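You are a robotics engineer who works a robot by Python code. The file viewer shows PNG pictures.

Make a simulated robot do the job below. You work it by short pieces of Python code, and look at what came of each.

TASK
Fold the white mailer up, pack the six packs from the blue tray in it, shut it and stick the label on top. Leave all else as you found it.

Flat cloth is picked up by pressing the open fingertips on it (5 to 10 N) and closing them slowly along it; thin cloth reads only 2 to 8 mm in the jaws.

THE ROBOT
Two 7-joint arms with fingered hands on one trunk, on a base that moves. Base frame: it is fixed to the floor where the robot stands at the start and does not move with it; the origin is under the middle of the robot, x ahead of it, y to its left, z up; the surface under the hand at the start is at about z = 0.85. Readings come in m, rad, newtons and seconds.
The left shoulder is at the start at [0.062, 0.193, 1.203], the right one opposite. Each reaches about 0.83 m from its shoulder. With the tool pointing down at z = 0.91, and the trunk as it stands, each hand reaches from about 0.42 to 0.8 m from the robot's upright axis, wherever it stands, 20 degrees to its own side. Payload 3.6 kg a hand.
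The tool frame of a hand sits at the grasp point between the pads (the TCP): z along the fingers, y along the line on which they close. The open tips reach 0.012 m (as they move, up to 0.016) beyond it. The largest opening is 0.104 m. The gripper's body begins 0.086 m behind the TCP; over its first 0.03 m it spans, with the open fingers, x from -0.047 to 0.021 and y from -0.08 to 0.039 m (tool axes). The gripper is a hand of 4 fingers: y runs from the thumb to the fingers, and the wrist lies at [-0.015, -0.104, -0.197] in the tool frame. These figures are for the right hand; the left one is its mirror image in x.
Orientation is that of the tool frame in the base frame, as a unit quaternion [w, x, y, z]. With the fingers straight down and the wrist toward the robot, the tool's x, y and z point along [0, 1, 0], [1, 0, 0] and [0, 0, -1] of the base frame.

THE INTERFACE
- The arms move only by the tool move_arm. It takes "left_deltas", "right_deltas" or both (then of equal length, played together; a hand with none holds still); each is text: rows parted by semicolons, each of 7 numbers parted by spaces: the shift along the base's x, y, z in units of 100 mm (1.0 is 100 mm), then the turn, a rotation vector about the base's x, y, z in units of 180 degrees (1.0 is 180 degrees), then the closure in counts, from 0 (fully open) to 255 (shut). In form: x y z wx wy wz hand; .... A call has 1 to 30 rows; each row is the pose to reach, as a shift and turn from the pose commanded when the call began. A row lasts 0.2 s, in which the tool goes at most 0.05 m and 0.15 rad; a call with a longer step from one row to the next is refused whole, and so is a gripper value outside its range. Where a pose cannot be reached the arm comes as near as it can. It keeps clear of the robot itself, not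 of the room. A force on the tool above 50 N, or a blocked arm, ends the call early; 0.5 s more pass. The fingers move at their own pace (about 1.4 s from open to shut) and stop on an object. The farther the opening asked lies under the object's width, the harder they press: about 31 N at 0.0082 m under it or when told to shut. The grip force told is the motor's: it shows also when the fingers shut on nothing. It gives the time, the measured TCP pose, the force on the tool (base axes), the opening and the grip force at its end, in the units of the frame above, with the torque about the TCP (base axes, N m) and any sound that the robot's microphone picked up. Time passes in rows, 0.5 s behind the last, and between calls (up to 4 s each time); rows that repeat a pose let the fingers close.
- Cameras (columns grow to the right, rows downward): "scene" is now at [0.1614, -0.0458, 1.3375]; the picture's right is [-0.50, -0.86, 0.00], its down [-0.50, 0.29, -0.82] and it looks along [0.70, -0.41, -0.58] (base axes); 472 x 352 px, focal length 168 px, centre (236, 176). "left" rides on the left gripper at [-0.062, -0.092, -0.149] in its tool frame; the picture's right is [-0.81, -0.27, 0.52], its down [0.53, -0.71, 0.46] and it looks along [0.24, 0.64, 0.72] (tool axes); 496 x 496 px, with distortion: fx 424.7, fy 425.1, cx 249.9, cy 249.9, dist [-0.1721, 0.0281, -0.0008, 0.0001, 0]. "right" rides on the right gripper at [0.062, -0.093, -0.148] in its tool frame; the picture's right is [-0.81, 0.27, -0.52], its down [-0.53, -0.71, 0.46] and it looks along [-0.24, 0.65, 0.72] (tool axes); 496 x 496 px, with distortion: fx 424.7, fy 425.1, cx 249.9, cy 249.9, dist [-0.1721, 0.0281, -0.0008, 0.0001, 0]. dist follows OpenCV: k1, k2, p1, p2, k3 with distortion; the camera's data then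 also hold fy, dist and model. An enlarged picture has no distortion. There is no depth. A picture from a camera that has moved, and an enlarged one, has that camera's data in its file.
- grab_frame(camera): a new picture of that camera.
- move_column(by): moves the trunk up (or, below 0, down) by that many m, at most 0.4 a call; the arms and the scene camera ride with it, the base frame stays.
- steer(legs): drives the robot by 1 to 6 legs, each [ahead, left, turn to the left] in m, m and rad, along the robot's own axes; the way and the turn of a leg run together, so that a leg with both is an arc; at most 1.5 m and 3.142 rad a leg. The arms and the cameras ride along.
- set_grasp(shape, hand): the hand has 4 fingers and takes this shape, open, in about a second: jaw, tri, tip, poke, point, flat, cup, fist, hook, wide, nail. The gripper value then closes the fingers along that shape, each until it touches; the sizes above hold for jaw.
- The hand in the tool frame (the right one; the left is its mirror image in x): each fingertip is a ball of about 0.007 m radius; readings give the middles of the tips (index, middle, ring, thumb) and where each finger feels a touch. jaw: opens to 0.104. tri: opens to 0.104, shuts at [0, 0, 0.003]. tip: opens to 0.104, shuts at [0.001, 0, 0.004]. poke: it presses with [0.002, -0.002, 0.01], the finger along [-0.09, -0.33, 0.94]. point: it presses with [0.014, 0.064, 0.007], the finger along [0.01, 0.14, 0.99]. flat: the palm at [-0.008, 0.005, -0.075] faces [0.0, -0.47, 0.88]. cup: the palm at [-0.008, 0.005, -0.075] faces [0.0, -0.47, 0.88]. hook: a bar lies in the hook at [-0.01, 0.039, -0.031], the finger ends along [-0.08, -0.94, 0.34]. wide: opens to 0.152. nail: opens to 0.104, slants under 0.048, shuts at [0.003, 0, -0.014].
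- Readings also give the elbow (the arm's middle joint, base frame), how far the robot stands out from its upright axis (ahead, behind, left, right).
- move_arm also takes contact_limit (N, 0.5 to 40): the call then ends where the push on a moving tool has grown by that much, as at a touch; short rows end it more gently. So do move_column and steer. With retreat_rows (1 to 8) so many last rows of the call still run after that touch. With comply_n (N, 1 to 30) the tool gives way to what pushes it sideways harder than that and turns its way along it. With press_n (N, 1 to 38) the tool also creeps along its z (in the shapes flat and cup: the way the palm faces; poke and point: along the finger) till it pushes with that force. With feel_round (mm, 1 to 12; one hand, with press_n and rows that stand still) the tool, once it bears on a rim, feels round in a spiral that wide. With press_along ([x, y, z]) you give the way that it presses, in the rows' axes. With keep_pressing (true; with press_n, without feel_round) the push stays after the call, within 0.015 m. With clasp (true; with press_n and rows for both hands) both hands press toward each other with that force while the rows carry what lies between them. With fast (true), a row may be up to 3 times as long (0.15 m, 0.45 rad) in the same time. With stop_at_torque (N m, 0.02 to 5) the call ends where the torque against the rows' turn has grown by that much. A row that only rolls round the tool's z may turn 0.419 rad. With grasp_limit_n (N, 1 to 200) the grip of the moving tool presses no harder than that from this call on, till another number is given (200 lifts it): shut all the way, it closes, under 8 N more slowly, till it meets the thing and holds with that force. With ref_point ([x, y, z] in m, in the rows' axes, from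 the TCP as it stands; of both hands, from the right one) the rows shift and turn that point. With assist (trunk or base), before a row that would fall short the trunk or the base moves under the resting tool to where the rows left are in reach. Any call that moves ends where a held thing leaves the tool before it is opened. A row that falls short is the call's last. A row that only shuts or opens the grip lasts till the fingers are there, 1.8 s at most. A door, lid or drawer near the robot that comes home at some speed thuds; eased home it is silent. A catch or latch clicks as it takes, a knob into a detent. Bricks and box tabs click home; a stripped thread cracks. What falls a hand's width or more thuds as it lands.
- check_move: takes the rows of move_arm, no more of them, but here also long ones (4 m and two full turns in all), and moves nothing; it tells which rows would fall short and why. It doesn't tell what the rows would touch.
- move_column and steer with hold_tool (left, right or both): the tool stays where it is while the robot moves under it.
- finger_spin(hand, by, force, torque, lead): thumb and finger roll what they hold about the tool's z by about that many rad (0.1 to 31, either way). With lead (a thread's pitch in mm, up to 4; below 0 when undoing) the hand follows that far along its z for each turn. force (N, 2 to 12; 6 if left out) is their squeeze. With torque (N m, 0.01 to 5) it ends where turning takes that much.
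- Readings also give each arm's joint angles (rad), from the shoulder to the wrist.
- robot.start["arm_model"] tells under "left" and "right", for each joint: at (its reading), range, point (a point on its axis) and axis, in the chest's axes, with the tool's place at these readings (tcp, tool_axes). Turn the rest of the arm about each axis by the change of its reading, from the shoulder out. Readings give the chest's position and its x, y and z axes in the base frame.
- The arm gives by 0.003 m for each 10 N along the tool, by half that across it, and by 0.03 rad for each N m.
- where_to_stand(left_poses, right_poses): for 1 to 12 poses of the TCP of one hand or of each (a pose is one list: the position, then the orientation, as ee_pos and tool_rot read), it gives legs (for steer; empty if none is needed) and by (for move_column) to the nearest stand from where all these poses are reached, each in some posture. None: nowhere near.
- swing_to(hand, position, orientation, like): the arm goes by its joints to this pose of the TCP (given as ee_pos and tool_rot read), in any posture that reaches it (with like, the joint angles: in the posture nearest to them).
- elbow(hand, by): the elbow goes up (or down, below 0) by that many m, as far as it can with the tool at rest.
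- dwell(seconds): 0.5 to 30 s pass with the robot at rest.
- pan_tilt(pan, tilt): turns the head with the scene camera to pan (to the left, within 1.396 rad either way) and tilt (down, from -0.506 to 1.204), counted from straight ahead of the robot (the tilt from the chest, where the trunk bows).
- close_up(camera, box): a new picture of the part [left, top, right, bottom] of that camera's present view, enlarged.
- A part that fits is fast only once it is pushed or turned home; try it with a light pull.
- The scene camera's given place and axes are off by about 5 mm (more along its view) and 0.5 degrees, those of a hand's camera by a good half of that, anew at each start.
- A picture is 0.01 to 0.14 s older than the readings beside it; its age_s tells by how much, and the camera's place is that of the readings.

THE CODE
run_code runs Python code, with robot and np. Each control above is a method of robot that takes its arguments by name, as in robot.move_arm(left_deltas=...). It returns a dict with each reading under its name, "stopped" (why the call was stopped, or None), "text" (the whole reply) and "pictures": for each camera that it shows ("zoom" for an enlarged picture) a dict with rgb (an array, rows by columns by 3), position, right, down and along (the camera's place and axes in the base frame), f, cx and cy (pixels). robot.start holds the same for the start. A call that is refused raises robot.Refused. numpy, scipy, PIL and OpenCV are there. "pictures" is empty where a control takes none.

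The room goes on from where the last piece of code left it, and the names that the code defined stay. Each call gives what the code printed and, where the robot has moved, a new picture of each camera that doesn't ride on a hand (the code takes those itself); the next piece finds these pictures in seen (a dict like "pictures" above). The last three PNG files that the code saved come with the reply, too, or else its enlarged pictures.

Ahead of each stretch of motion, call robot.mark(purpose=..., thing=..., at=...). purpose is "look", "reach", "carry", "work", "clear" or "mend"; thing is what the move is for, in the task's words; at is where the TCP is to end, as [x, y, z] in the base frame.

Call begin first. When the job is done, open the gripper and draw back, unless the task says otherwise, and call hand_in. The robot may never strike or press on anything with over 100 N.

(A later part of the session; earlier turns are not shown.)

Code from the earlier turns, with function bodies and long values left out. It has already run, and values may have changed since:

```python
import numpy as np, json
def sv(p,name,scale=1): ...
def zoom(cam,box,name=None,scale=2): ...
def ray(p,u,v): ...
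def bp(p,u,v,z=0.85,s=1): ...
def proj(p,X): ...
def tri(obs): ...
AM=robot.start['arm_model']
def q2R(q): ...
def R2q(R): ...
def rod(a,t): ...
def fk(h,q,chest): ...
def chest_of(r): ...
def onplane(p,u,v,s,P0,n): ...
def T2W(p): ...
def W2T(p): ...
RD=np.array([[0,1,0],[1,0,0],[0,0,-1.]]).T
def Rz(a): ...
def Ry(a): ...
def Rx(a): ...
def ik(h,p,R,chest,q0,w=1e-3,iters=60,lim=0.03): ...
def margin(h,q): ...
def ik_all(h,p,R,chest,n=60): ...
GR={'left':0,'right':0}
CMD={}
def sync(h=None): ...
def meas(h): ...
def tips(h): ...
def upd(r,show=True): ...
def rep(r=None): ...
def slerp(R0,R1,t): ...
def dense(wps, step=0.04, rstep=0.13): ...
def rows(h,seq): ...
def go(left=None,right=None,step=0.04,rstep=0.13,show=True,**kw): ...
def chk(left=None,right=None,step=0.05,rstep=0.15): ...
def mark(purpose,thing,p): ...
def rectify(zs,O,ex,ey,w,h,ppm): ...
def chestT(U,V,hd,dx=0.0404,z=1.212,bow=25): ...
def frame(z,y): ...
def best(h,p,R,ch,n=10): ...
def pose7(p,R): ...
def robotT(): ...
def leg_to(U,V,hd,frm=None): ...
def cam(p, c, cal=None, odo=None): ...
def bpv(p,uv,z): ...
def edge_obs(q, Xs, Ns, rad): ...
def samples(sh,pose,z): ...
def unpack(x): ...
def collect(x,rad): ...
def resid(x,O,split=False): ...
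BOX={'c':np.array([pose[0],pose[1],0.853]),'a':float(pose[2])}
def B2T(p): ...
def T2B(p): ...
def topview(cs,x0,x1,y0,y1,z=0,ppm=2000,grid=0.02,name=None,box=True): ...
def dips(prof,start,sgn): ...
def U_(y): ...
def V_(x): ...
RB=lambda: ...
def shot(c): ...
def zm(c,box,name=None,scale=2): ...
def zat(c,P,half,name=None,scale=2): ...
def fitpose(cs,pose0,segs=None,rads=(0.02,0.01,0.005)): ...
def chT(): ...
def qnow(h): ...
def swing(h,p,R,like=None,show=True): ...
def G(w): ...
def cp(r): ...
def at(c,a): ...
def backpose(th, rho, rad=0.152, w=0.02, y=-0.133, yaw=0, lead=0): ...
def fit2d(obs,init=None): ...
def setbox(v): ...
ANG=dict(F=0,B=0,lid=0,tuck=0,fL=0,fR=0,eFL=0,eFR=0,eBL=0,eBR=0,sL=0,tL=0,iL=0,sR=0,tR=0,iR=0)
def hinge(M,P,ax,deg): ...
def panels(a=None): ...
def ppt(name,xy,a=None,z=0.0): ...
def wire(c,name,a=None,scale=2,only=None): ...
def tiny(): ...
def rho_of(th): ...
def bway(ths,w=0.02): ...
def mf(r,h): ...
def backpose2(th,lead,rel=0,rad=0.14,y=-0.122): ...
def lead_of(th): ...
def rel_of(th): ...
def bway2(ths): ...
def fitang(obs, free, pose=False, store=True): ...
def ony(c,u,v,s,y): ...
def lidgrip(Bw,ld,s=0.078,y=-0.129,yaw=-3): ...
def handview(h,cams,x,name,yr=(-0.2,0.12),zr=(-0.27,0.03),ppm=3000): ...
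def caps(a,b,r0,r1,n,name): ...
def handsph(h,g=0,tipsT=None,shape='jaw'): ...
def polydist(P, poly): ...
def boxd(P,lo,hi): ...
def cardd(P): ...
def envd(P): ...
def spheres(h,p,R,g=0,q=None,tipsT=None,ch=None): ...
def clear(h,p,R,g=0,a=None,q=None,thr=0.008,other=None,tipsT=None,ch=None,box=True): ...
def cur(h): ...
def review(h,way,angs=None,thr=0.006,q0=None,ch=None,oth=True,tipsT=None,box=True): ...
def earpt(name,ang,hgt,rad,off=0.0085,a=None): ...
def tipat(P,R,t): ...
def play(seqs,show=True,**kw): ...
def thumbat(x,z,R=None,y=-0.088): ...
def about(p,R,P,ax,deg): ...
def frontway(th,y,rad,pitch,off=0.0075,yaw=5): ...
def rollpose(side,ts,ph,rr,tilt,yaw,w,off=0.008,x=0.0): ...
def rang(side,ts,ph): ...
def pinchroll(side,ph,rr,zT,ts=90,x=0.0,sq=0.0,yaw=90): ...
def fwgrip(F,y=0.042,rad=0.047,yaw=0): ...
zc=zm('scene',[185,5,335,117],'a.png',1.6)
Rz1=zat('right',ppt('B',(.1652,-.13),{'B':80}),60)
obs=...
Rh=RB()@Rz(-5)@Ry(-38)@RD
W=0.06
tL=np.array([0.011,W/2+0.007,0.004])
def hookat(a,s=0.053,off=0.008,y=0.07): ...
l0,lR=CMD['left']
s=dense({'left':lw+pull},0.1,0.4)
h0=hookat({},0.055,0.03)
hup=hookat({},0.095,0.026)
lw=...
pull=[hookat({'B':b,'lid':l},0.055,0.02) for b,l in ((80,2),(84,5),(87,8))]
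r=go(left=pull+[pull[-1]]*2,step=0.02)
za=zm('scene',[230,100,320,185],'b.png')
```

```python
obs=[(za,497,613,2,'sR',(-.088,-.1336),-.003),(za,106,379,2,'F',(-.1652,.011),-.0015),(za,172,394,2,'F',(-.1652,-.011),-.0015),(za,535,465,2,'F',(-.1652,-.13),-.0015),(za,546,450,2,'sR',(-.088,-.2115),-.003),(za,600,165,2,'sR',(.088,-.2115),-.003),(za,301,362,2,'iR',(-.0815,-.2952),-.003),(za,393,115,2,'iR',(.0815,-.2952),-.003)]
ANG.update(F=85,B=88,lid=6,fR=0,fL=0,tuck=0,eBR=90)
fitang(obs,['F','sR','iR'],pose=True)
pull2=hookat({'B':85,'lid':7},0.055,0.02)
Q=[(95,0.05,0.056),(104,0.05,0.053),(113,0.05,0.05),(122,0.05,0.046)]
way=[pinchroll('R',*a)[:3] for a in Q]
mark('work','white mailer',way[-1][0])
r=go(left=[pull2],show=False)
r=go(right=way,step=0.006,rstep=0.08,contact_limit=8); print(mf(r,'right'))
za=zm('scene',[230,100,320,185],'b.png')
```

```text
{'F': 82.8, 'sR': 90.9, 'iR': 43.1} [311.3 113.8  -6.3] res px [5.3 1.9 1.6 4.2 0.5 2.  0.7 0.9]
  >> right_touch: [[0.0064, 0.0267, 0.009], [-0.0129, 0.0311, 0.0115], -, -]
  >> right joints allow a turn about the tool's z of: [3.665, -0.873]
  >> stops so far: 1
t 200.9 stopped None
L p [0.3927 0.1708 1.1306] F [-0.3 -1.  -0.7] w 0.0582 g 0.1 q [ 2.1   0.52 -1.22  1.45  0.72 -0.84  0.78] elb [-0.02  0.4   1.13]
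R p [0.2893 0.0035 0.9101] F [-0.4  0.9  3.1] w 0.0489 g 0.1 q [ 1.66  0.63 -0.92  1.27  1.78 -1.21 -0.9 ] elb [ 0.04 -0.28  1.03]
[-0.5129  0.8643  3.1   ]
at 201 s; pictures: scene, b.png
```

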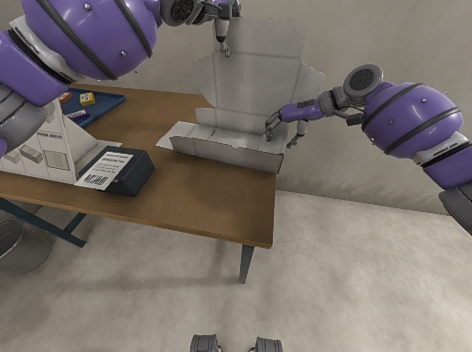

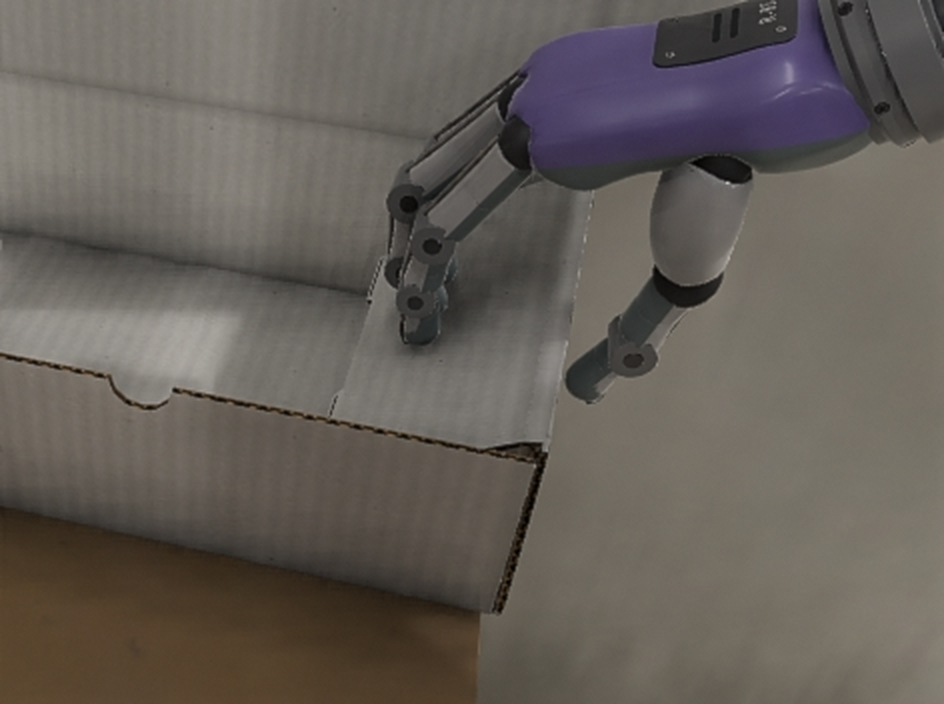

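```python
Q=[(132,0.05,0.043),(142,0.05,0.039),(151,0.05,0.035),(159,0.05,0.033),(166,0.049,0.032),(173,0.048,0.031),(180,0.047,0.031)]
w=[pinchroll('R',*a) for a in Q]; print([(round(a[3]),a[2]) for a in w]); way=[a[:3] for a in w]
mark('work','white mailer',way[-1][0])
r=go(right=way+[way[-1]]*2,step=0.008,rstep=0.08,contact_limit=12,grasp_limit_n=22); print(mf(r,'right'))
print(T2B(tips('right')))
za=zm('scene',[230,100,320,185],'b.png')
```

```text
[(9, 147), (6, 160), (5, 174), (2, 188), (0, 202), (-1, 217), (-4, 231)]
  >> left_mean force: [-0.05, 0.02, -0.03]
  >> right_mean force: [0.73, 1.94, 3.32]
  >> right_touch: [[0.006, 0.0151, 0.0066], [-0.0119, 0.0164, 0.006], -, [0.0011, -0.0111, 0.0029]]
  >> right joints allow a turn about the tool's z of: [3.316, -0.698]
  >> stops so far: 1
t 203.4 stopped None
L p [0.3927 0.171  1.1306] F [0.  0.  0.5] w 0.0582 g 0.1 q [ 2.1   0.52 -1.22  1.45  0.71 -0.84  0.78] elb [-0.02  0.4   1.13]
R p [ 0.2877 -0.0131  0.8857] F [-0.5  2.   4.2] w 0.0246 g 13.6 q [ 1.79  0.58 -1.1   1.23  1.61 -1.33 -0.78] elb [ 0.06 -0.27  1.05]
[-0.1574  2.0668  3.32  ]
[[-0.0153 -0.1095  0.0267]
 [ 0.0017 -0.1084  0.0269]
 [ 0.0175 -0.1091  0.0314]
 [-0.0104 -0.1458  0.032 ]]
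at 203 s; pictures: scene, b.png
```

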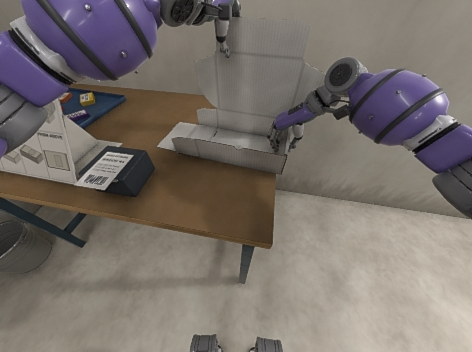

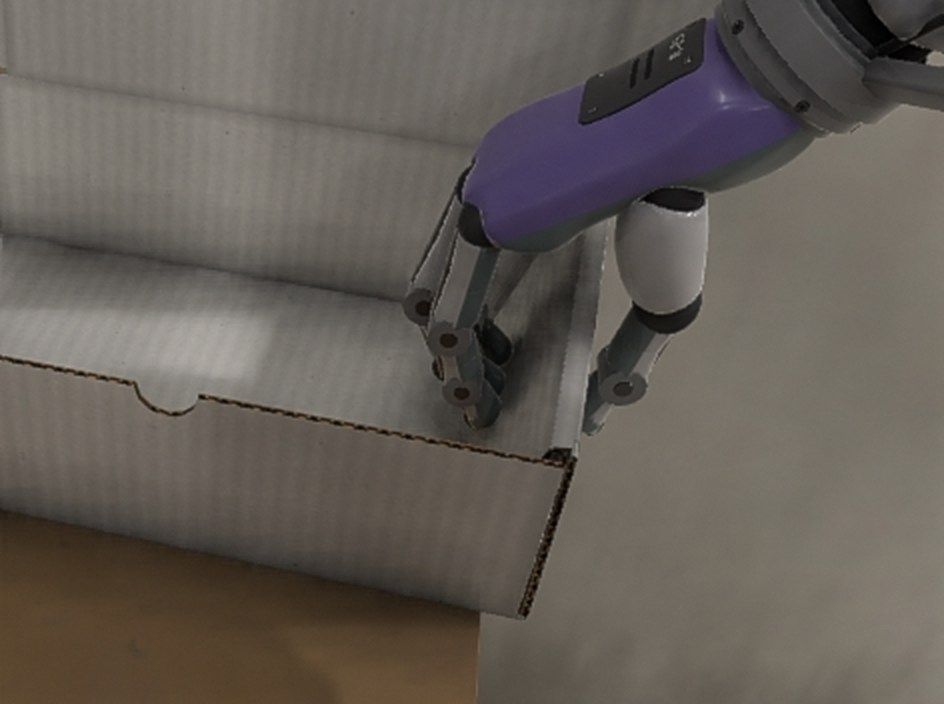

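```python
p0,R0=CMD['right']; fy=RB()@np.array([0,1.,0])
R1=RB()@Rz(90)@RD
way=[(p0+[0,0,0.002],slerp(R0,R1,0.5),255),(p0+[0,0,0.003]-fy*0.002,R1,255)]
mark('work','white mailer',way[-1][0])
r=go(right=way+[way[-1]]*3,grasp_limit_n=200); print(mf(r,'right'))
print(T2B(tips('right')))
za=zm('scene',[240,110,319,180],'b.png')
```

```text
>> left_mean force: [0.24, 0.06, 0.06]
  >> right_mean force: [-0.29, -0.03, -0.4]
  >> right_touch: [[0.0044, 0.0078, 0.0032], [-0.0117, 0.0079, 0.0032], [-0.027, 0.0068, -0.0014], [-0.0004, -0.002, 0.0001]]
  >> right joints allow a turn about the tool's z of: [3.491, -0.873]
  >> stops so far: 1
t 205.7 stopped None
L p [0.393  0.1706 1.1305] F [-0.1 -0.3 -0.7] w 0.0582 g 0.2 q [ 2.1   0.52 -1.22  1.45  0.71 -0.84  0.78] elb [-0.02  0.4   1.13]
R p [ 0.2846 -0.0146  0.8875] F [-0.4  0.2 -0.8] w 0.0111 g 31.2 q [ 1.75  0.61 -1.06  1.26  1.65 -1.3  -0.8 ] elb [ 0.05 -0.28  1.04]
[-0.2502 -0.1496 -0.4   ]
[[-0.0165 -0.1187  0.0314]
 [-0.0012 -0.1181  0.0314]
 [ 0.0142 -0.1176  0.0351]
 [-0.0123 -0.1366  0.0347]]
at 206 s; pictures: scene, b.png
```

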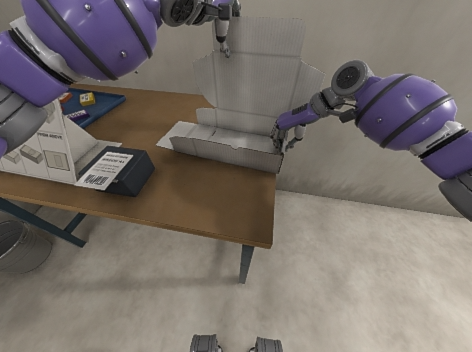

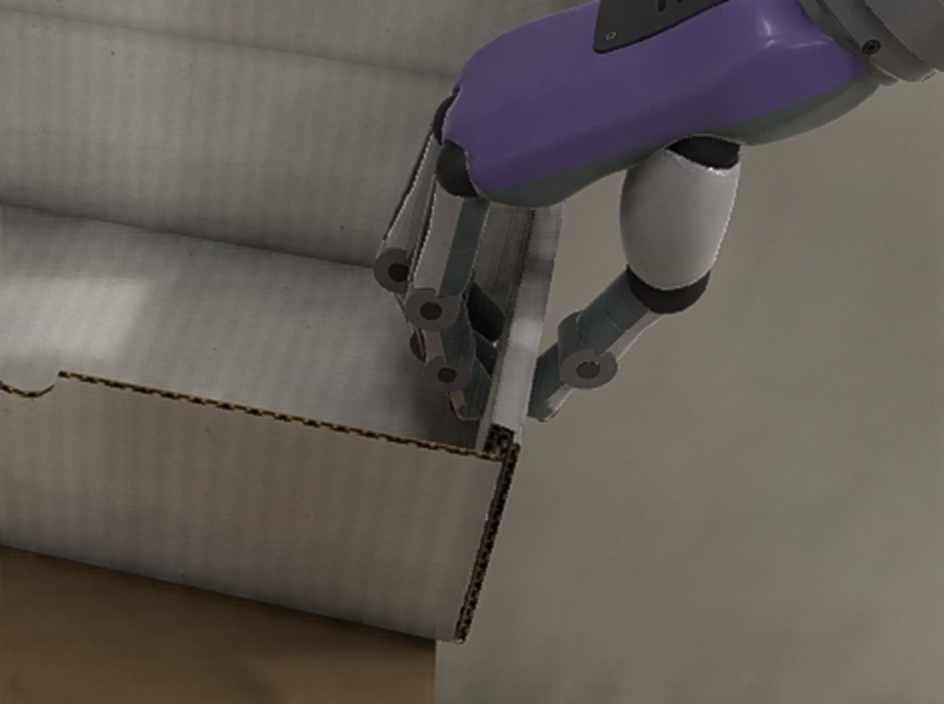

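```python
l0,lR=CMD['left']; fx=RB()@np.array([1.,0,0])
mark('clear','white mailer',l0+[-0.08,0.03,0.045])
r=go(left=[(l0+fx*0.03+[0,0,0.005],lR,None),(l0+fx*0.03+[0,0,0.05],lR,None),(l0+[-0.08,0.03,0.05],lR,None)],step=0.035,show=False); print(r['stopped'],r.get('left_touch'))
p0,R0=CMD['right']
p1=p0+[0,0.035,-0.001]
mark('carry','white mailer',p1)
r=go(right=[(p1,R0,255)],step=0.012,show=False)
mark('work','white mailer',p1-[0,0,0.012])
r=go(right=[(p1-[0,0,0.012],R0,255)],step=0.003,contact_limit=25); print(mf(r,'right'))
print(T2B(tips('right')))
za=zm('scene',[230,110,309,180],'b.png')
```

```text
None None
  >> right_touch: [[0.0057, 0.0065, 0.003], [-0.0124, 0.0059, 0.0019], [-0.0272, 0.0057, -0.001], [0.0008, -0.0019, 0.0008]]
  >> right joints allow a turn about the tool's z of: [3.316, -0.698]
  >> stops so far: 1
t 209.8 stopped None
L p [0.3116 0.1984 1.1798] F [ 0.1 -0.2 -0.1] w 0.0582 g 0.0 q [ 2.17  0.73 -1.18  1.77  0.82 -1.    0.83] elb [-0.06  0.44  1.15]
R p [0.2844 0.0211 0.8841] F [-0.3  0.1 14.2] w 0.0098 g 30.7 q [ 1.75  0.53 -1.07  1.24  1.61 -1.27 -0.76] elb [ 0.06 -0.25  1.04]
[-0.3564  0.0546 14.2   ]
[[-0.0226 -0.0838  0.028 ]
 [-0.0044 -0.0849  0.0291]
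 [ 0.0103 -0.0829  0.0333]
 [-0.0178 -0.1014  0.031 ]]
at 210 s; pictures: scene, b.png
```

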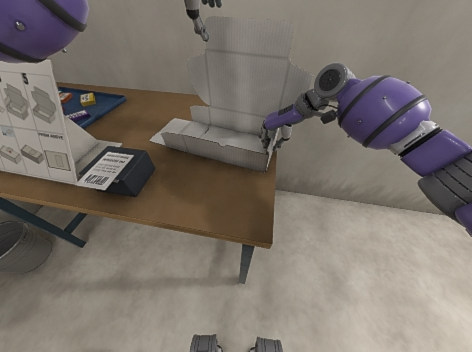

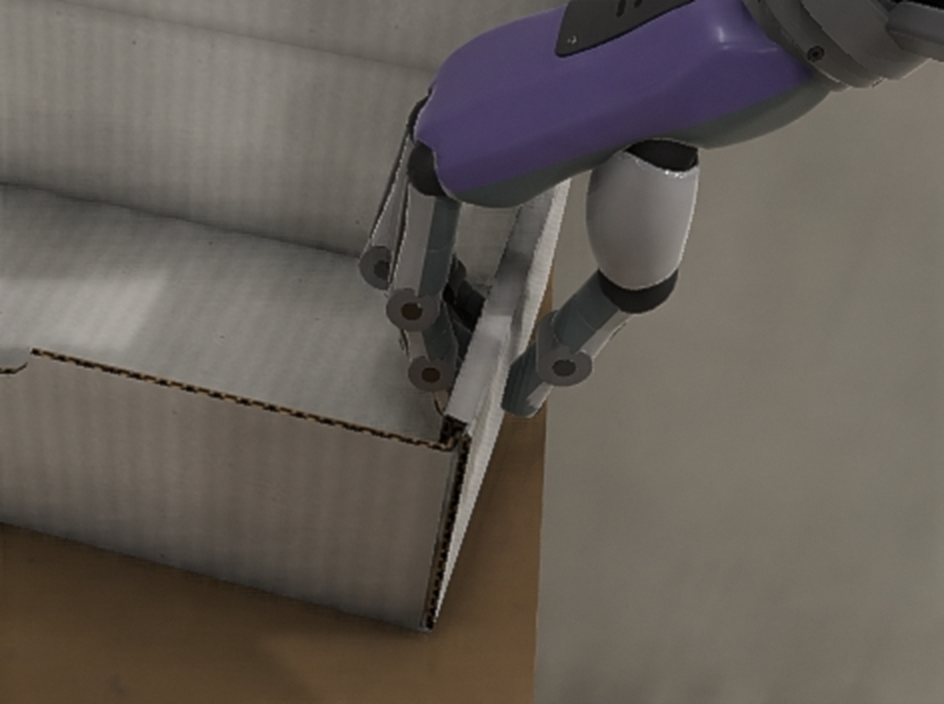

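```python
zb=zm('scene',[140,80,300,200],'a.png')
sv(shot('right'),'b.png',1.5)
```

```text
at 210 s; pictures: a.png, b.png
```

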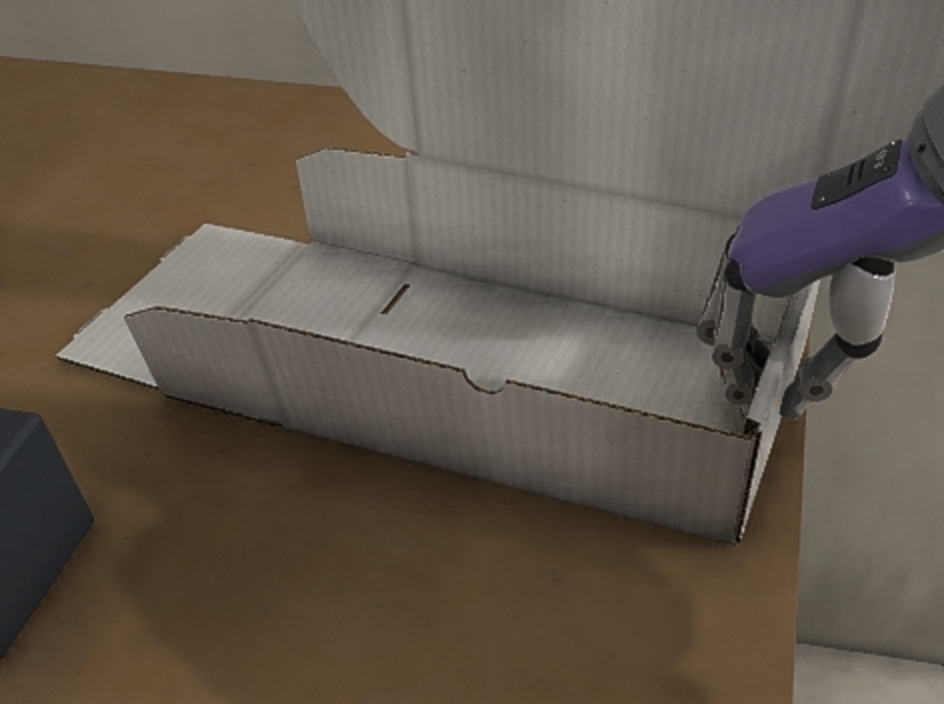

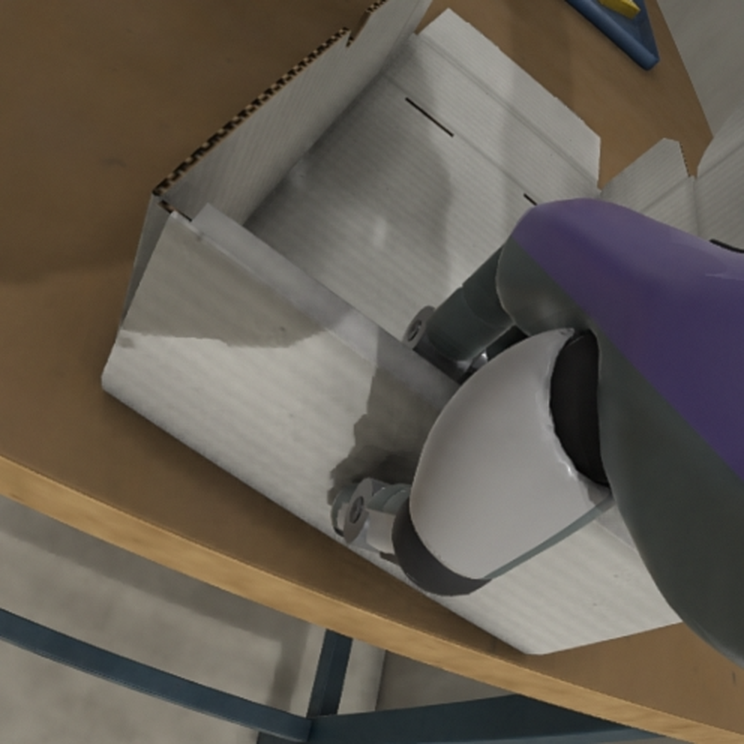

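```python
Rn=shot('right')
ANG.update(sR=90,tR=60,iR=120,F=84,B=84,lid=0)
obs=[(zb,56,355,2,'iL',(-.0815,.2952)),(zb,204,224,2,'iL',(.0815,.2952)),(zb,380,314,2,'base',(.028,.129)),(zb,408,285,2,'base',(.064,.124)),(zb,738,543,2,'sR',(-.088,-.1336),-.003),(zb,463,370,2,'F',(-.1652,.011),-.0015),(zb,506,381,2,'F',(-.1652,-.011),-.0015),(zb,124,316,2,'eFL',(-.1475,.213)),(zb,297,160,2,'eBL',(.1475,.213)),(zb,416,152,2,'B',(.1652,.1224)),
(Rn,102,387,1.5,'sR',(-.088,-.1336),-.003),(Rn,533,655,1.5,'sR',(.088,-.1336),-.003),(Rn,152,193,1.5,'F',(-.1652,-.13),-.003),(Rn,171,213,1.5,'sR',(-.088,-.2115),-.003),(Rn,208,203,1.5,'tR',(-.085,-.2184),-.003),(Rn,448,8,1.5,'iL',(-.0815,.2952)),(Rn,599,135,1.5,'iL',(.0815,.2952))]
fitang(obs,['F','B','sR','tR','eFL','eBL'],pose=True)
ANG['iR']=180-ANG['tR']
TP=[[-0.002,-0.002,0.003],[0.01,-0.004,-0.047],[0.025,-0.006,-0.055],[0,-0.035,-0.03]]
Rp=RB()@Ry(-14)@Rz(-25)@RD; PK=np.array([-0.002,-0.002,0.01])
def pokeat(x,y,z): return tipat(B2T([x,y,z]),Rp,PK),Rp,0
review('left',[pokeat(-0.066,-0.126,0.12),pokeat(-0.066,-0.126,0.08)],tipsT=TP); tiny()
```

```text
{'F': 85.0, 'B': 84.7, 'sR': 93.3, 'tR': 95.8, 'eFL': -2.9, 'eBL': -0.8} [315.5 150.   -8.9] res px [2.2 1.  2.3 1.7 3.  3.6 4.8 2.7 3.8 1.2 6.9 6.1 1.8 4.2 1.3 2.8 3.3]
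0 [-0.066 -0.125  0.13 ] m0.66  {'other:index': 29, 'other:indexTip': 29, 'other:middleP': 18, 'other:middle': 25}
1 [-0.066 -0.125  0.09 ] m0.65  {'eFR:indexTip': 5, 'sR:indexTip': 4, 'tR:indexTip': 2, 'iR:indexTip': 5, 'other:indexP': 21, 'other:index': 25, 'other:middleP': -5, 'other:middle': 4, 'other:ringP': 11, 'other:ring': 17}
at 210 s; pictures: none.png
```

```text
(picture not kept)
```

```python
P=ppt('tR',(-.085,-.215))
z1=zat('scene',P,14,'a.png',1.6); z2=zat('right',P,41,'b.png',1.3)
```

```text
at 210 s; pictures: a.png, b.png
```

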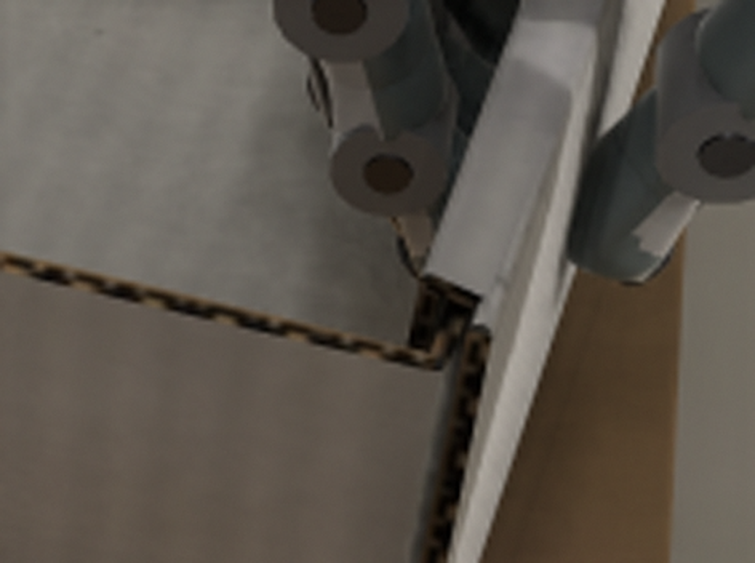

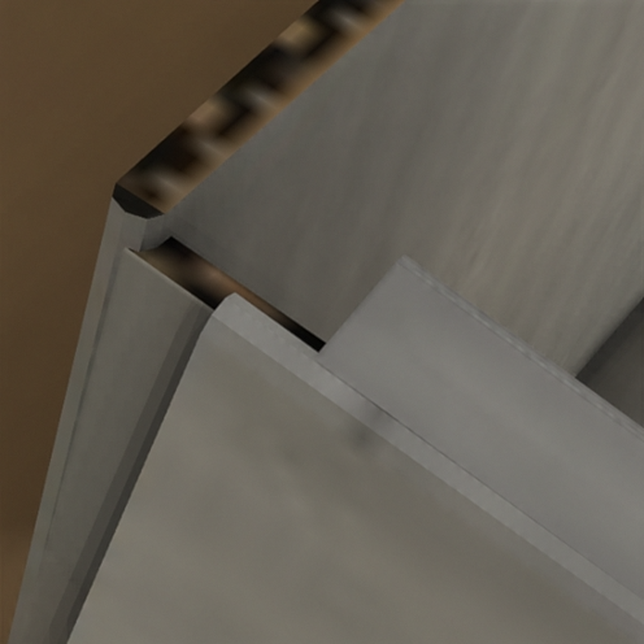

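```python
for n,a,b in (('strip inner',(428,274),(404,256)),('strip outer',(482,298),(320,351)),('outer wall',(489,331),(215,312)),('front wall',(440,368),(114,192))):
    X,e=tri([(z1,*a,1.6),(z2,*b,1.3)]); print(n,T2B(X).round(4),e, T2B(onplane(z1,*a,1.6,B2T([-0.085,0,0]),RB()[:,0])).round(4),T2B(onplane(z2,*b,1.3,B2T([-0.085,0,0]),RB()[:,0])).round(4))
tiny()
```

```text
strip inner [-0.0846 -0.128   0.0803] [0.0019, 0.0019] [-0.085  -0.1292  0.0788] [-0.085  -0.1208  0.0758]
strip outer [-0.0847 -0.134   0.0788] [0.0019, 0.0019] [-0.085  -0.1352  0.0773] [-0.085  -0.1277  0.0747]
outer wall [-0.0889 -0.1356  0.0784] [0.0021, 0.0021] [-0.085  -0.1366  0.0731] [-0.085  -0.1455  0.0916]
front wall [-0.0954 -0.1321  0.0774] [0.0019, 0.0019] [-0.085  -0.1323  0.0665] [-0.085  -0.1603  0.1089]
at 210 s; pictures: none.png
```

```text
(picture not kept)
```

```python
Rp=RB()@Rz(-10)@Ry(-26)@RD
w0=pokeat(-0.075,-0.10,0.16); w1=pokeat(-0.063,-0.1285,0.095)
review('left',[w0,w1,pokeat(-0.063,-0.1285,0.078)],tipsT=TP)
r=upd(robot.set_grasp(shape='poke',hand='left'),False); GR['left']=0; print(r['left_fingertips'])
mark('reach','white mailer',w1[0])
r=go(left=[w0,w1],step=0.04)
print(T2B(tips('left')))
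zat('left',ppt('tR',(-.063,-.215)),100,'a.png',1.5); zat('scene',ppt('tR',(-.063,-.215)),39,'b.png',1.6)
```

```text
0 [-0.077 -0.098  0.17 ] m0.42  {}
1 [-0.065 -0.126  0.105] m0.49  {'other:indexP': 27, 'other:index': 27, 'other:middleP': 13, 'other:middle': 20, 'other:ringP': 27}
2 [-0.065 -0.126  0.088] m0.50  {'eFR:indexTip': 2, 'sR:indexTip': 1, 'tR:indexTip': 0, 'iR:indexTip': 3, 'other:indexP': 26, 'other:index': 27, 'other:middleP': 5, 'other:middle': 13, 'other:ringP': 20, 'other:ring': 27}
[[-0.001, 0.0071, 0.0049], [0.0097, -0.0034, -0.0454], [0.0241, -0.0065, -0.0498], [-0.0111, 0.0007, -0.0377]]
  >> right_touch: [[0.0031, 0.0066, 0.0033], [-0.0095, 0.0058, 0.0025], [-0.0269, 0.0053, -0.0008], [-0.0005, -0.003, 0.0004]]
  >> left joints allow a turn about the tool's z of: [0.873, -2.094]
  >> stops so far: 1
t 214.2 stopped None
L p [0.2332 0.0387 0.9516] F [ 0.9 -0.5 -1. ] w 0.0 g 0.1 q [ 1.86  0.49 -1.43  2.01  0.4  -1.15  1.19] elb [-0.02  0.38  1.06]
R p [0.2838 0.0214 0.8839] F [-0.5  0.  14.8] w 0.0106 g 30.8 q [ 1.75  0.54 -1.07  1.24  1.61 -1.27 -0.76] elb [ 0.06 -0.25  1.04]
[[-0.0632 -0.1245  0.0949]
 [-0.0859 -0.1103  0.1397]
 [-0.0889 -0.0931  0.1456]
 [-0.0853 -0.1255  0.1343]]
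at 214 s; pictures: scene, a.png, b.png
```

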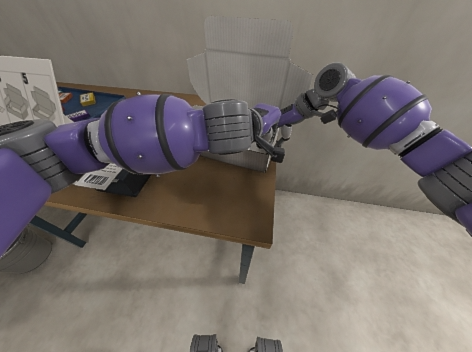

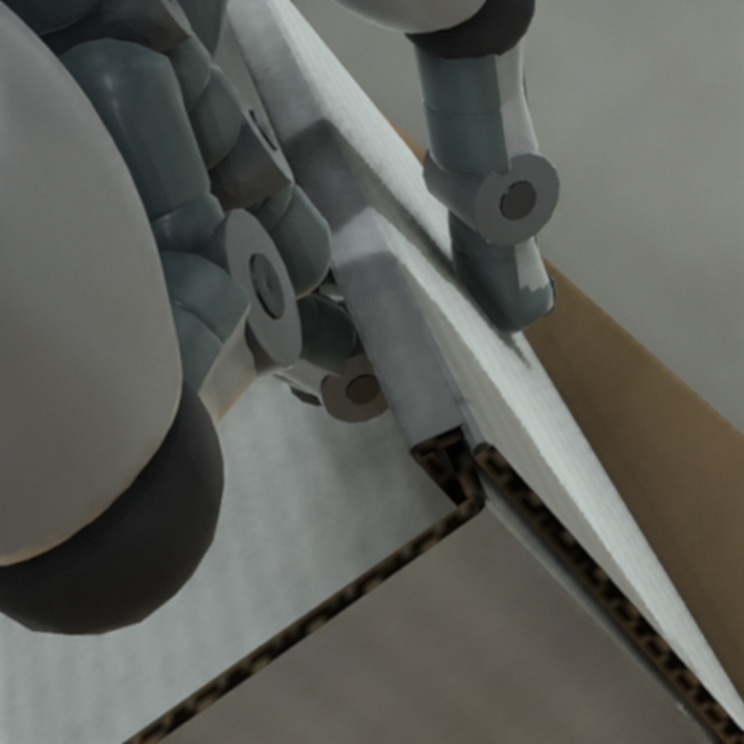

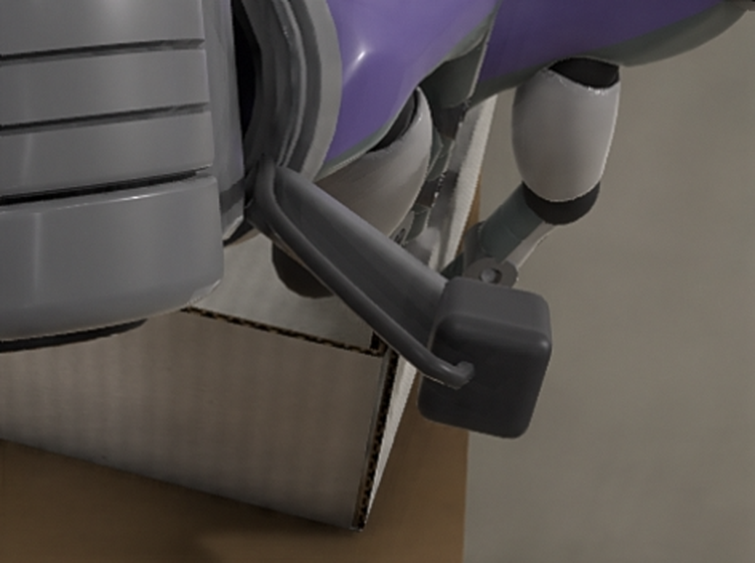

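```python
zl=zat('left',ppt('tR',(-.063,-.215)),100)
for uv in ((412,447),(335,268),(462,427),(396,254)): print(T2B(bp(zl,*uv,0.853+0.0795,1.5)).round(4))
print(proj(zl,tips('left')[0])*1.5)
yi=T2B(bp(zl,380,372,0.853+0.08,1.5))[1]; dy=(yi-0.002)-T2B(tips('left')[0])[1]; print(dy)
l0,lR=CMD['left']; l1=l0+RB()@[0,dy,-0.003]
mark('work','white mailer',l1-[0,0,0.008])
r=go(left=[(l1,lR,0)],show=False)
r=go(left=[(l1-[0,0,0.003],lR,0)]*10,press_n=18,press_along=[0,0,-1]); print(mf(r,'left'),mf(r,'right')); print(T2B(tips('left')))
zat('left',ppt('tR',(-.063,-.215)),100,'a.png',1.5)
```

```text
[-0.089  -0.1279  0.0795]
[-0.051  -0.1279  0.0795]
[-0.0911 -0.1341  0.0795]
[-0.0568 -0.1363  0.0795]
[[266.87  256.687]]
-0.005592214468446807
  >> left_mean force: [-1.74, 2.26, 15.53]
  >> left_touch: [[0.0017, 0.0025, 0.0085], -, -, -]
  >> right_mean force: [0.25, 0.31, 12.74]
  >> right_touch: [[0.0049, 0.007, 0.0033], [-0.0105, 0.0058, 0.0016], [-0.0271, 0.0045, -0.0014], [0.0002, -0.0036, 0.0011]]
  >> left joints allow a turn about the tool's z of: [0.873, -2.094]
  >> heard: click, click
  >> stops so far: 1
t 217.1 stopped None
L p [0.2314 0.0318 0.9398] F [-2.9  3.  19.1] w 0.0 g 0.2 q [ 1.81  0.48 -1.44  2.01  0.33 -1.15  1.21] elb [-0.02  0.38  1.05]
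R p [0.2844 0.02   0.8842] F [ 0.9 -0.8 12.2] w 0.0106 g 30.7 q [ 1.75  0.53 -1.07  1.23  1.61 -1.27 -0.76] elb [ 0.06 -0.25  1.04]
[-2.5888  1.1973 15.53  ] [ 0.078   0.3905 12.74  ]
[[-0.0632 -0.132   0.0853]
 [-0.0875 -0.1172  0.1274]
 [-0.0905 -0.0999  0.1332]
 [-0.0868 -0.1323  0.1221]]
at 217 s; pictures: scene, a.png
```

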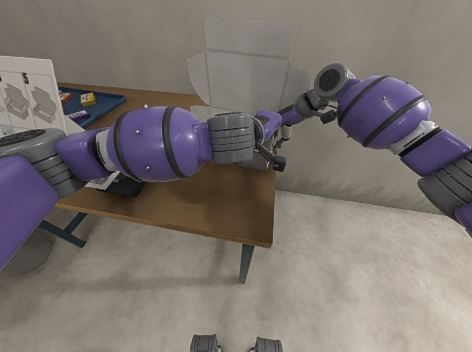

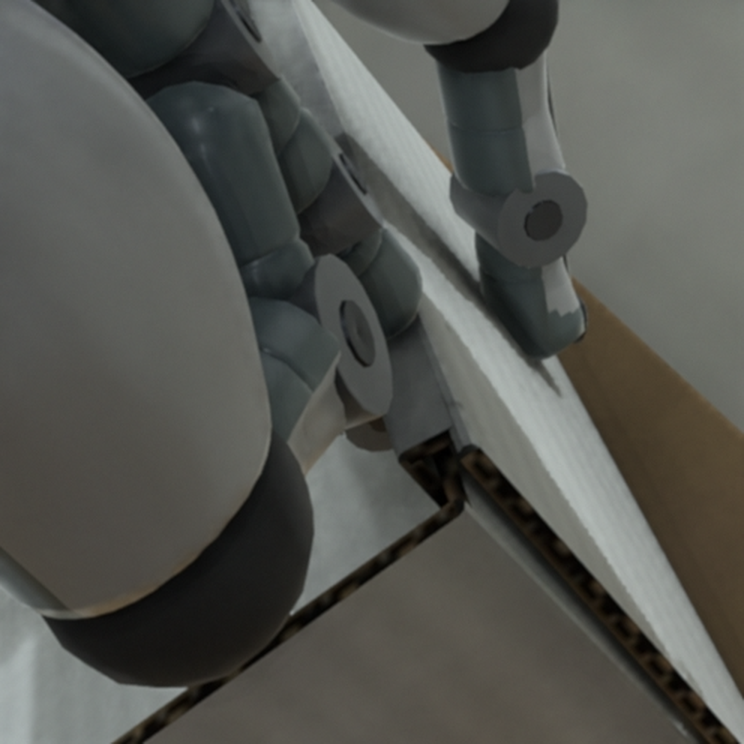

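```python
ANG.update(sR=90,tR=90,iR=90,eFR=90,eBR=90,F=86,B=86,lid=0,tuck=0,fL=0,fR=0,eFL=0,eBL=0)
BOX0=dict(BOX)
def withbox(c,a): BOX.update(c=np.array([c[0],c[1],0.853]),a=a)
def keyset():
    k={}
    k['hold']=('right',*fwgrip(87,y=-0.035,rad=0.035))
    Rb=RB()@Rz(-50)@Ry(-10)@RD; t=np.array([-0.001,0.007,0.005])
    for an in (0,145): k['eB%d'%an]=('left',tipat(earpt('eBL',an,0.045,0.068),Rb,t),Rb)
    Rb=RB()@Rz(-75)@Ry(-15)@RD
    for an in (0,145): k['eF%d'%an]=('left',tipat(earpt('eFL',an,0.045,0.068),Rb,t),Rb)
    k['hook']=('left',*rollpose('L',0,0,0.104,48,108,0.104,0.03)[:2])
    k['r45']=('left',*rollpose('L',45,0,0.055,44,98,0.104)[:2])
    k['p35']=('left',*pinchroll('L',50,0.048,0.065)[:2]); k['p180']=('left',*pinchroll('L',180,0.047,0.031)[:2])
    return k
for c,a in (((0.17,0.135),80),((0.18,0.125),68)):
    withbox(c,a); K=keyset()
    for st in [(-0.46,0.0,15),(-0.44,-0.03,25),(-0.5,-0.02,25),(-0.42,-0.12,30)]:
        ch=chestT(*st,dx=0.06,z=1.139,bow=31); o={}
        for n,(h,p,R) in K.items():
            wr=p+R@np.array([0.015 if h=='left' else -0.015,-0.104,-0.197]); s_=fk(h,AM[h]['q0'],ch)[2][1]
            o[n]='%.2f/%.2f'%(best(h,p,R,ch,8),np.linalg.norm(wr-s_))
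        print(a,st,o)
BOX.update(BOX0); tiny()
```

```text
80 (-0.46, 0.0, 15) {'hold': '0.07/0.53', 'eB0': '0.21/0.30', 'eB145': '0.06/0.41', 'eF0': '0.12/0.28', 'eF145': '0.08/0.38', 'hook': '0.30/0.32', 'r45': '-1.00/0.21', 'p35': '0.23/0.30', 'p180': '0.59/0.39'}
80 (-0.44, -0.03, 25) {'hold': '0.38/0.49', 'eB0': '0.28/0.32', 'eB145': '0.27/0.42', 'eF0': '0.13/0.28', 'eF145': '0.05/0.39', 'hook': '0.36/0.34', 'r45': '-1.00/0.23', 'p35': '0.03/0.32', 'p180': '0.40/0.41'}
80 (-0.5, -0.02, 25) {'hold': '0.73/0.54', 'eB0': '0.28/0.38', 'eB145': '0.43/0.48', 'eF0': '0.36/0.34', 'eF145': '0.44/0.45', 'hook': '0.03/0.35', 'r45': '0.08/0.26', 'p35': '0.46/0.37', 'p180': '0.57/0.47'}
80 (-0.42, -0.12, 30) {'hold': '0.29/0.48', 'eB0': '0.36/0.34', 'eB145': '0.33/0.42', 'eF0': '0.05/0.26', 'eF145': '0.22/0.38', 'hook': '0.55/0.38', 'r45': '0.11/0.27', 'p35': '0.36/0.34', 'p180': '0.04/0.42'}
68 (-0.46, 0.0, 15) {'hold': '0.93/0.50', 'eB0': '0.26/0.34', 'eB145': '0.46/0.42', 'eF0': '0.05/0.26', 'eF145': '0.53/0.38', 'hook': '0.55/0.38', 'r45': '0.11/0.27', 'p35': '0.35/0.34', 'p180': '0.51/0.41'}
68 (-0.44, -0.03, 25) {'hold': '0.65/0.45', 'eB0': '0.44/0.36', 'eB145': '0.57/0.43', 'eF0': '0.03/0.27', 'eF145': '0.27/0.39', 'hook': '0.64/0.40', 'r45': '0.20/0.30', 'p35': '0.38/0.36', 'p180': '0.77/0.43'}
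68 (-0.5, -0.02, 25) {'hold': '0.71/0.51', 'eB0': '0.18/0.41', 'eB145': '0.58/0.49', 'eF0': '0.07/0.32', 'eF145': '0.34/0.45', 'hook': '0.73/0.42', 'r45': '0.35/0.33', 'p35': '0.66/0.41', 'p180': '0.69/0.49'}
68 (-0.42, -0.12, 30) {'hold': '0.54/0.44', 'eB0': '0.57/0.39', 'eB145': '0.45/0.44', 'eF0': '0.09/0.27', 'eF145': '0.60/0.39', 'hook': '0.57/0.46', 'r45': '0.44/0.36', 'p35': '0.46/0.38', 'p180': '0.65/0.45'}
at 217 s; pictures: none.png
```

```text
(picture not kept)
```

```python
def outline():
    return B2T(np.vstack([np.linspace((M@[*poly[i],0,1])[:3],(M@[*poly[(i+1)%len(poly)],0,1])[:3],14) for M,poly in panels().values() for i in range(len(poly))]))
ROT=[((0.325,0.14),-3),((0.345,0.122),8),((0.36,0.107),20),((0.365,0.10),32),((0.365,0.10),44),((0.36,0.10),55),((0.354,0.104),65)]
TK=np.array([-0.001,0.007,0.005]); TP=[list(TK),[0.0097,-0.0034,-0.0454],[0.0241,-0.0065,-0.0498],[-0.0111,0.0007,-0.0377]]
withbox(*ROT[-1]); Rb=RB()@Rz(-50)@Ry(-10)@RD; park=(tipat(B2T([0.11,0.275,0.125]),Rb,TK),Rb,0); print(park[0])
parkS=spheres('left',park[0],Rb,tipsT=TP)
rw=[]
for c,a in ROT:
    withbox(c,a); O=outline(); D=envd(O); rw.append((*fwgrip(87,y=-0.035,rad=0.034),255))
    print(a,{k:round(float(D[k].min()),3) for k in('disp','label','card')},'left',round(float((np.linalg.norm(O[:,None]-parkS[0][None],axis=2)-parkS[1]).min()),3))
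BOX.update(BOX0)
sync(); l0,lR=CMD['left']; p0,R0=CMD['right']; pg,Rg=fwgrip(86,y=-0.035,rad=0.036)
lw=[(l0+[-0.005,0,0.03],lR,0),(l0+[-0.05,0.1,0.07],slerp(lR,Rb,0.3),0),((l0+park[0])/2+[-0.04,0.06,0.07],slerp(lR,Rb,0.7),0),park,park,park]
p0=p0+[0,0,0.003]
rg=[(p0,R0,200),(p0+[0,0,0.03],R0,175),(p0+[-0.01,0.005,0.085],slerp(R0,Rg,0.15),170),(p0*0.4+pg*0.6+[0,0,0.09],slerp(R0,Rg,0.7),170),(pg+[0,0,0.07],Rg,170),(pg,Rg,180)]
review('left',lw[:4],tipsT=TP,oth=False); review('right',rg+rw[:1],oth=False); review('right',rw,oth=parkS,box=False)
for i in range(6):
    a=spheres('left',*lw[i][:2],tipsT=TP); b=spheres('right',*rg[i]); print(round(float((np.linalg.norm(a[0][:,None]-b[0][None],axis=2)-a[1][:,None]-b[1]).min()),3),end=' ')
tiny()
```

```text
[0.1435 0.3189 0.9817]
-3 {'disp': 0.089, 'label': 0.119, 'card': 0.197} left 0.1
8 {'disp': 0.065, 'label': 0.114, 'card': 0.194} left 0.091
20 {'disp': 0.025, 'label': 0.089, 'card': 0.209} left 0.087
32 {'disp': 0.037, 'label': 0.095, 'card': 0.226} left 0.105
44 {'disp': 0.037, 'label': 0.097, 'card': 0.217} left 0.119
55 {'disp': 0.027, 'label': 0.088, 'card': 0.221} left 0.089
65 {'disp': 0.059, 'label': 0.103, 'card': 0.241} left 0.061
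0 [-0.07  -0.13   0.117] m0.47  {}
1 [-0.13  -0.039  0.157] m0.24  {}
2 [-0.179  0.058  0.178] m0.17  {}
3 [-0.196  0.14   0.129] m0.23  {}
0 [-0.011 -0.133  0.034] m0.73  {'iR:indexTip': 3, 'iR:middleTip': 4, 'iR:ringTip': 5}
1 [-0.011 -0.133  0.064] m0.69  {}
2 [-0.021 -0.13   0.119] m0.72  {}
3 [-0.058 -0.074  0.124] m0.50  {}
4 [-0.089 -0.035  0.104] m0.14  {}
5 [-0.089 -0.035  0.034] m0.24  {}
6 [-0.074 -0.052  0.032] m0.35  {'F:thenar': -5, 'F:thumb': -10, 'F:thumbTip': -1}
0 [-0.074 -0.052  0.032] m0.28  {}
1 [-0.041 -0.082  0.032] m0.49  {}
2 [-0.01  -0.109  0.032] m0.72  {}
3 [ 0.013 -0.126  0.032] m0.89  {}
4 [ 0.031 -0.133  0.032] m0.99  {}
5 [ 0.044 -0.137  0.032] m0.98  {}
6 [ 0.054 -0.134  0.032] m0.90  {}
0.021 0.103 0.193 0.089 0.035 0.04
at 217 s; pictures: none.png
```

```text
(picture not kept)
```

```python
mark('reach','white mailer',pg)
r=go(left=lw,right=rg,step=0.04,rstep=0.145)
Rn=shot('right'); za=zm('scene',[190,90,320,190]); wire(za,'a.png',only=['F','B','sR','iR','base'])
```

```text
>> left joints allow a turn about the tool's z of: [4.014, -1.745]
  >> right joints allow a turn about the tool's z of: [1.745, -2.793]
  >> stops so far: 1
t 222.0 stopped None
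L p [0.1453 0.3215 0.9684] F [-0.9 -0.3  0.3] w 0.0 g 0.0 q [ 1.88  1.16 -1.23  2.28  0.84 -1.44  1.22] elb [-0.17  0.52  1.1 ]
R p [0.2227 0.1292 0.8768] F [-0.6  0.4  1. ] w 0.0296 g 0.0 q [ 1.87  0.23 -1.48  1.69  0.63 -1.72  1.65] elb [ 0.08 -0.16  1.06]
at 222 s; pictures: scene, a.png
```

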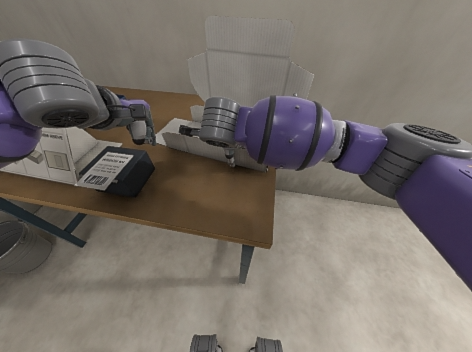

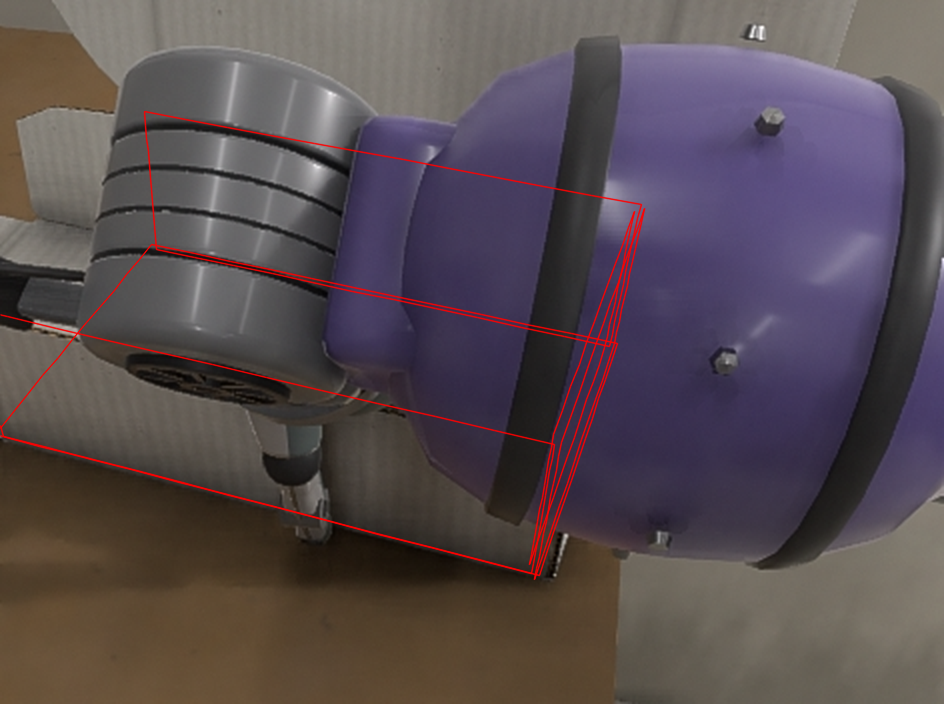

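```python
sync()
zat('scene',ppt('sR',(-.088,-.15)),22,'a.png',1.5); sv(shot('left'),'b.png',1.5); sv(shot('right'),'c.png',1.5)
```

```text
at 222 s; pictures: a.png, b.png, c.png
```

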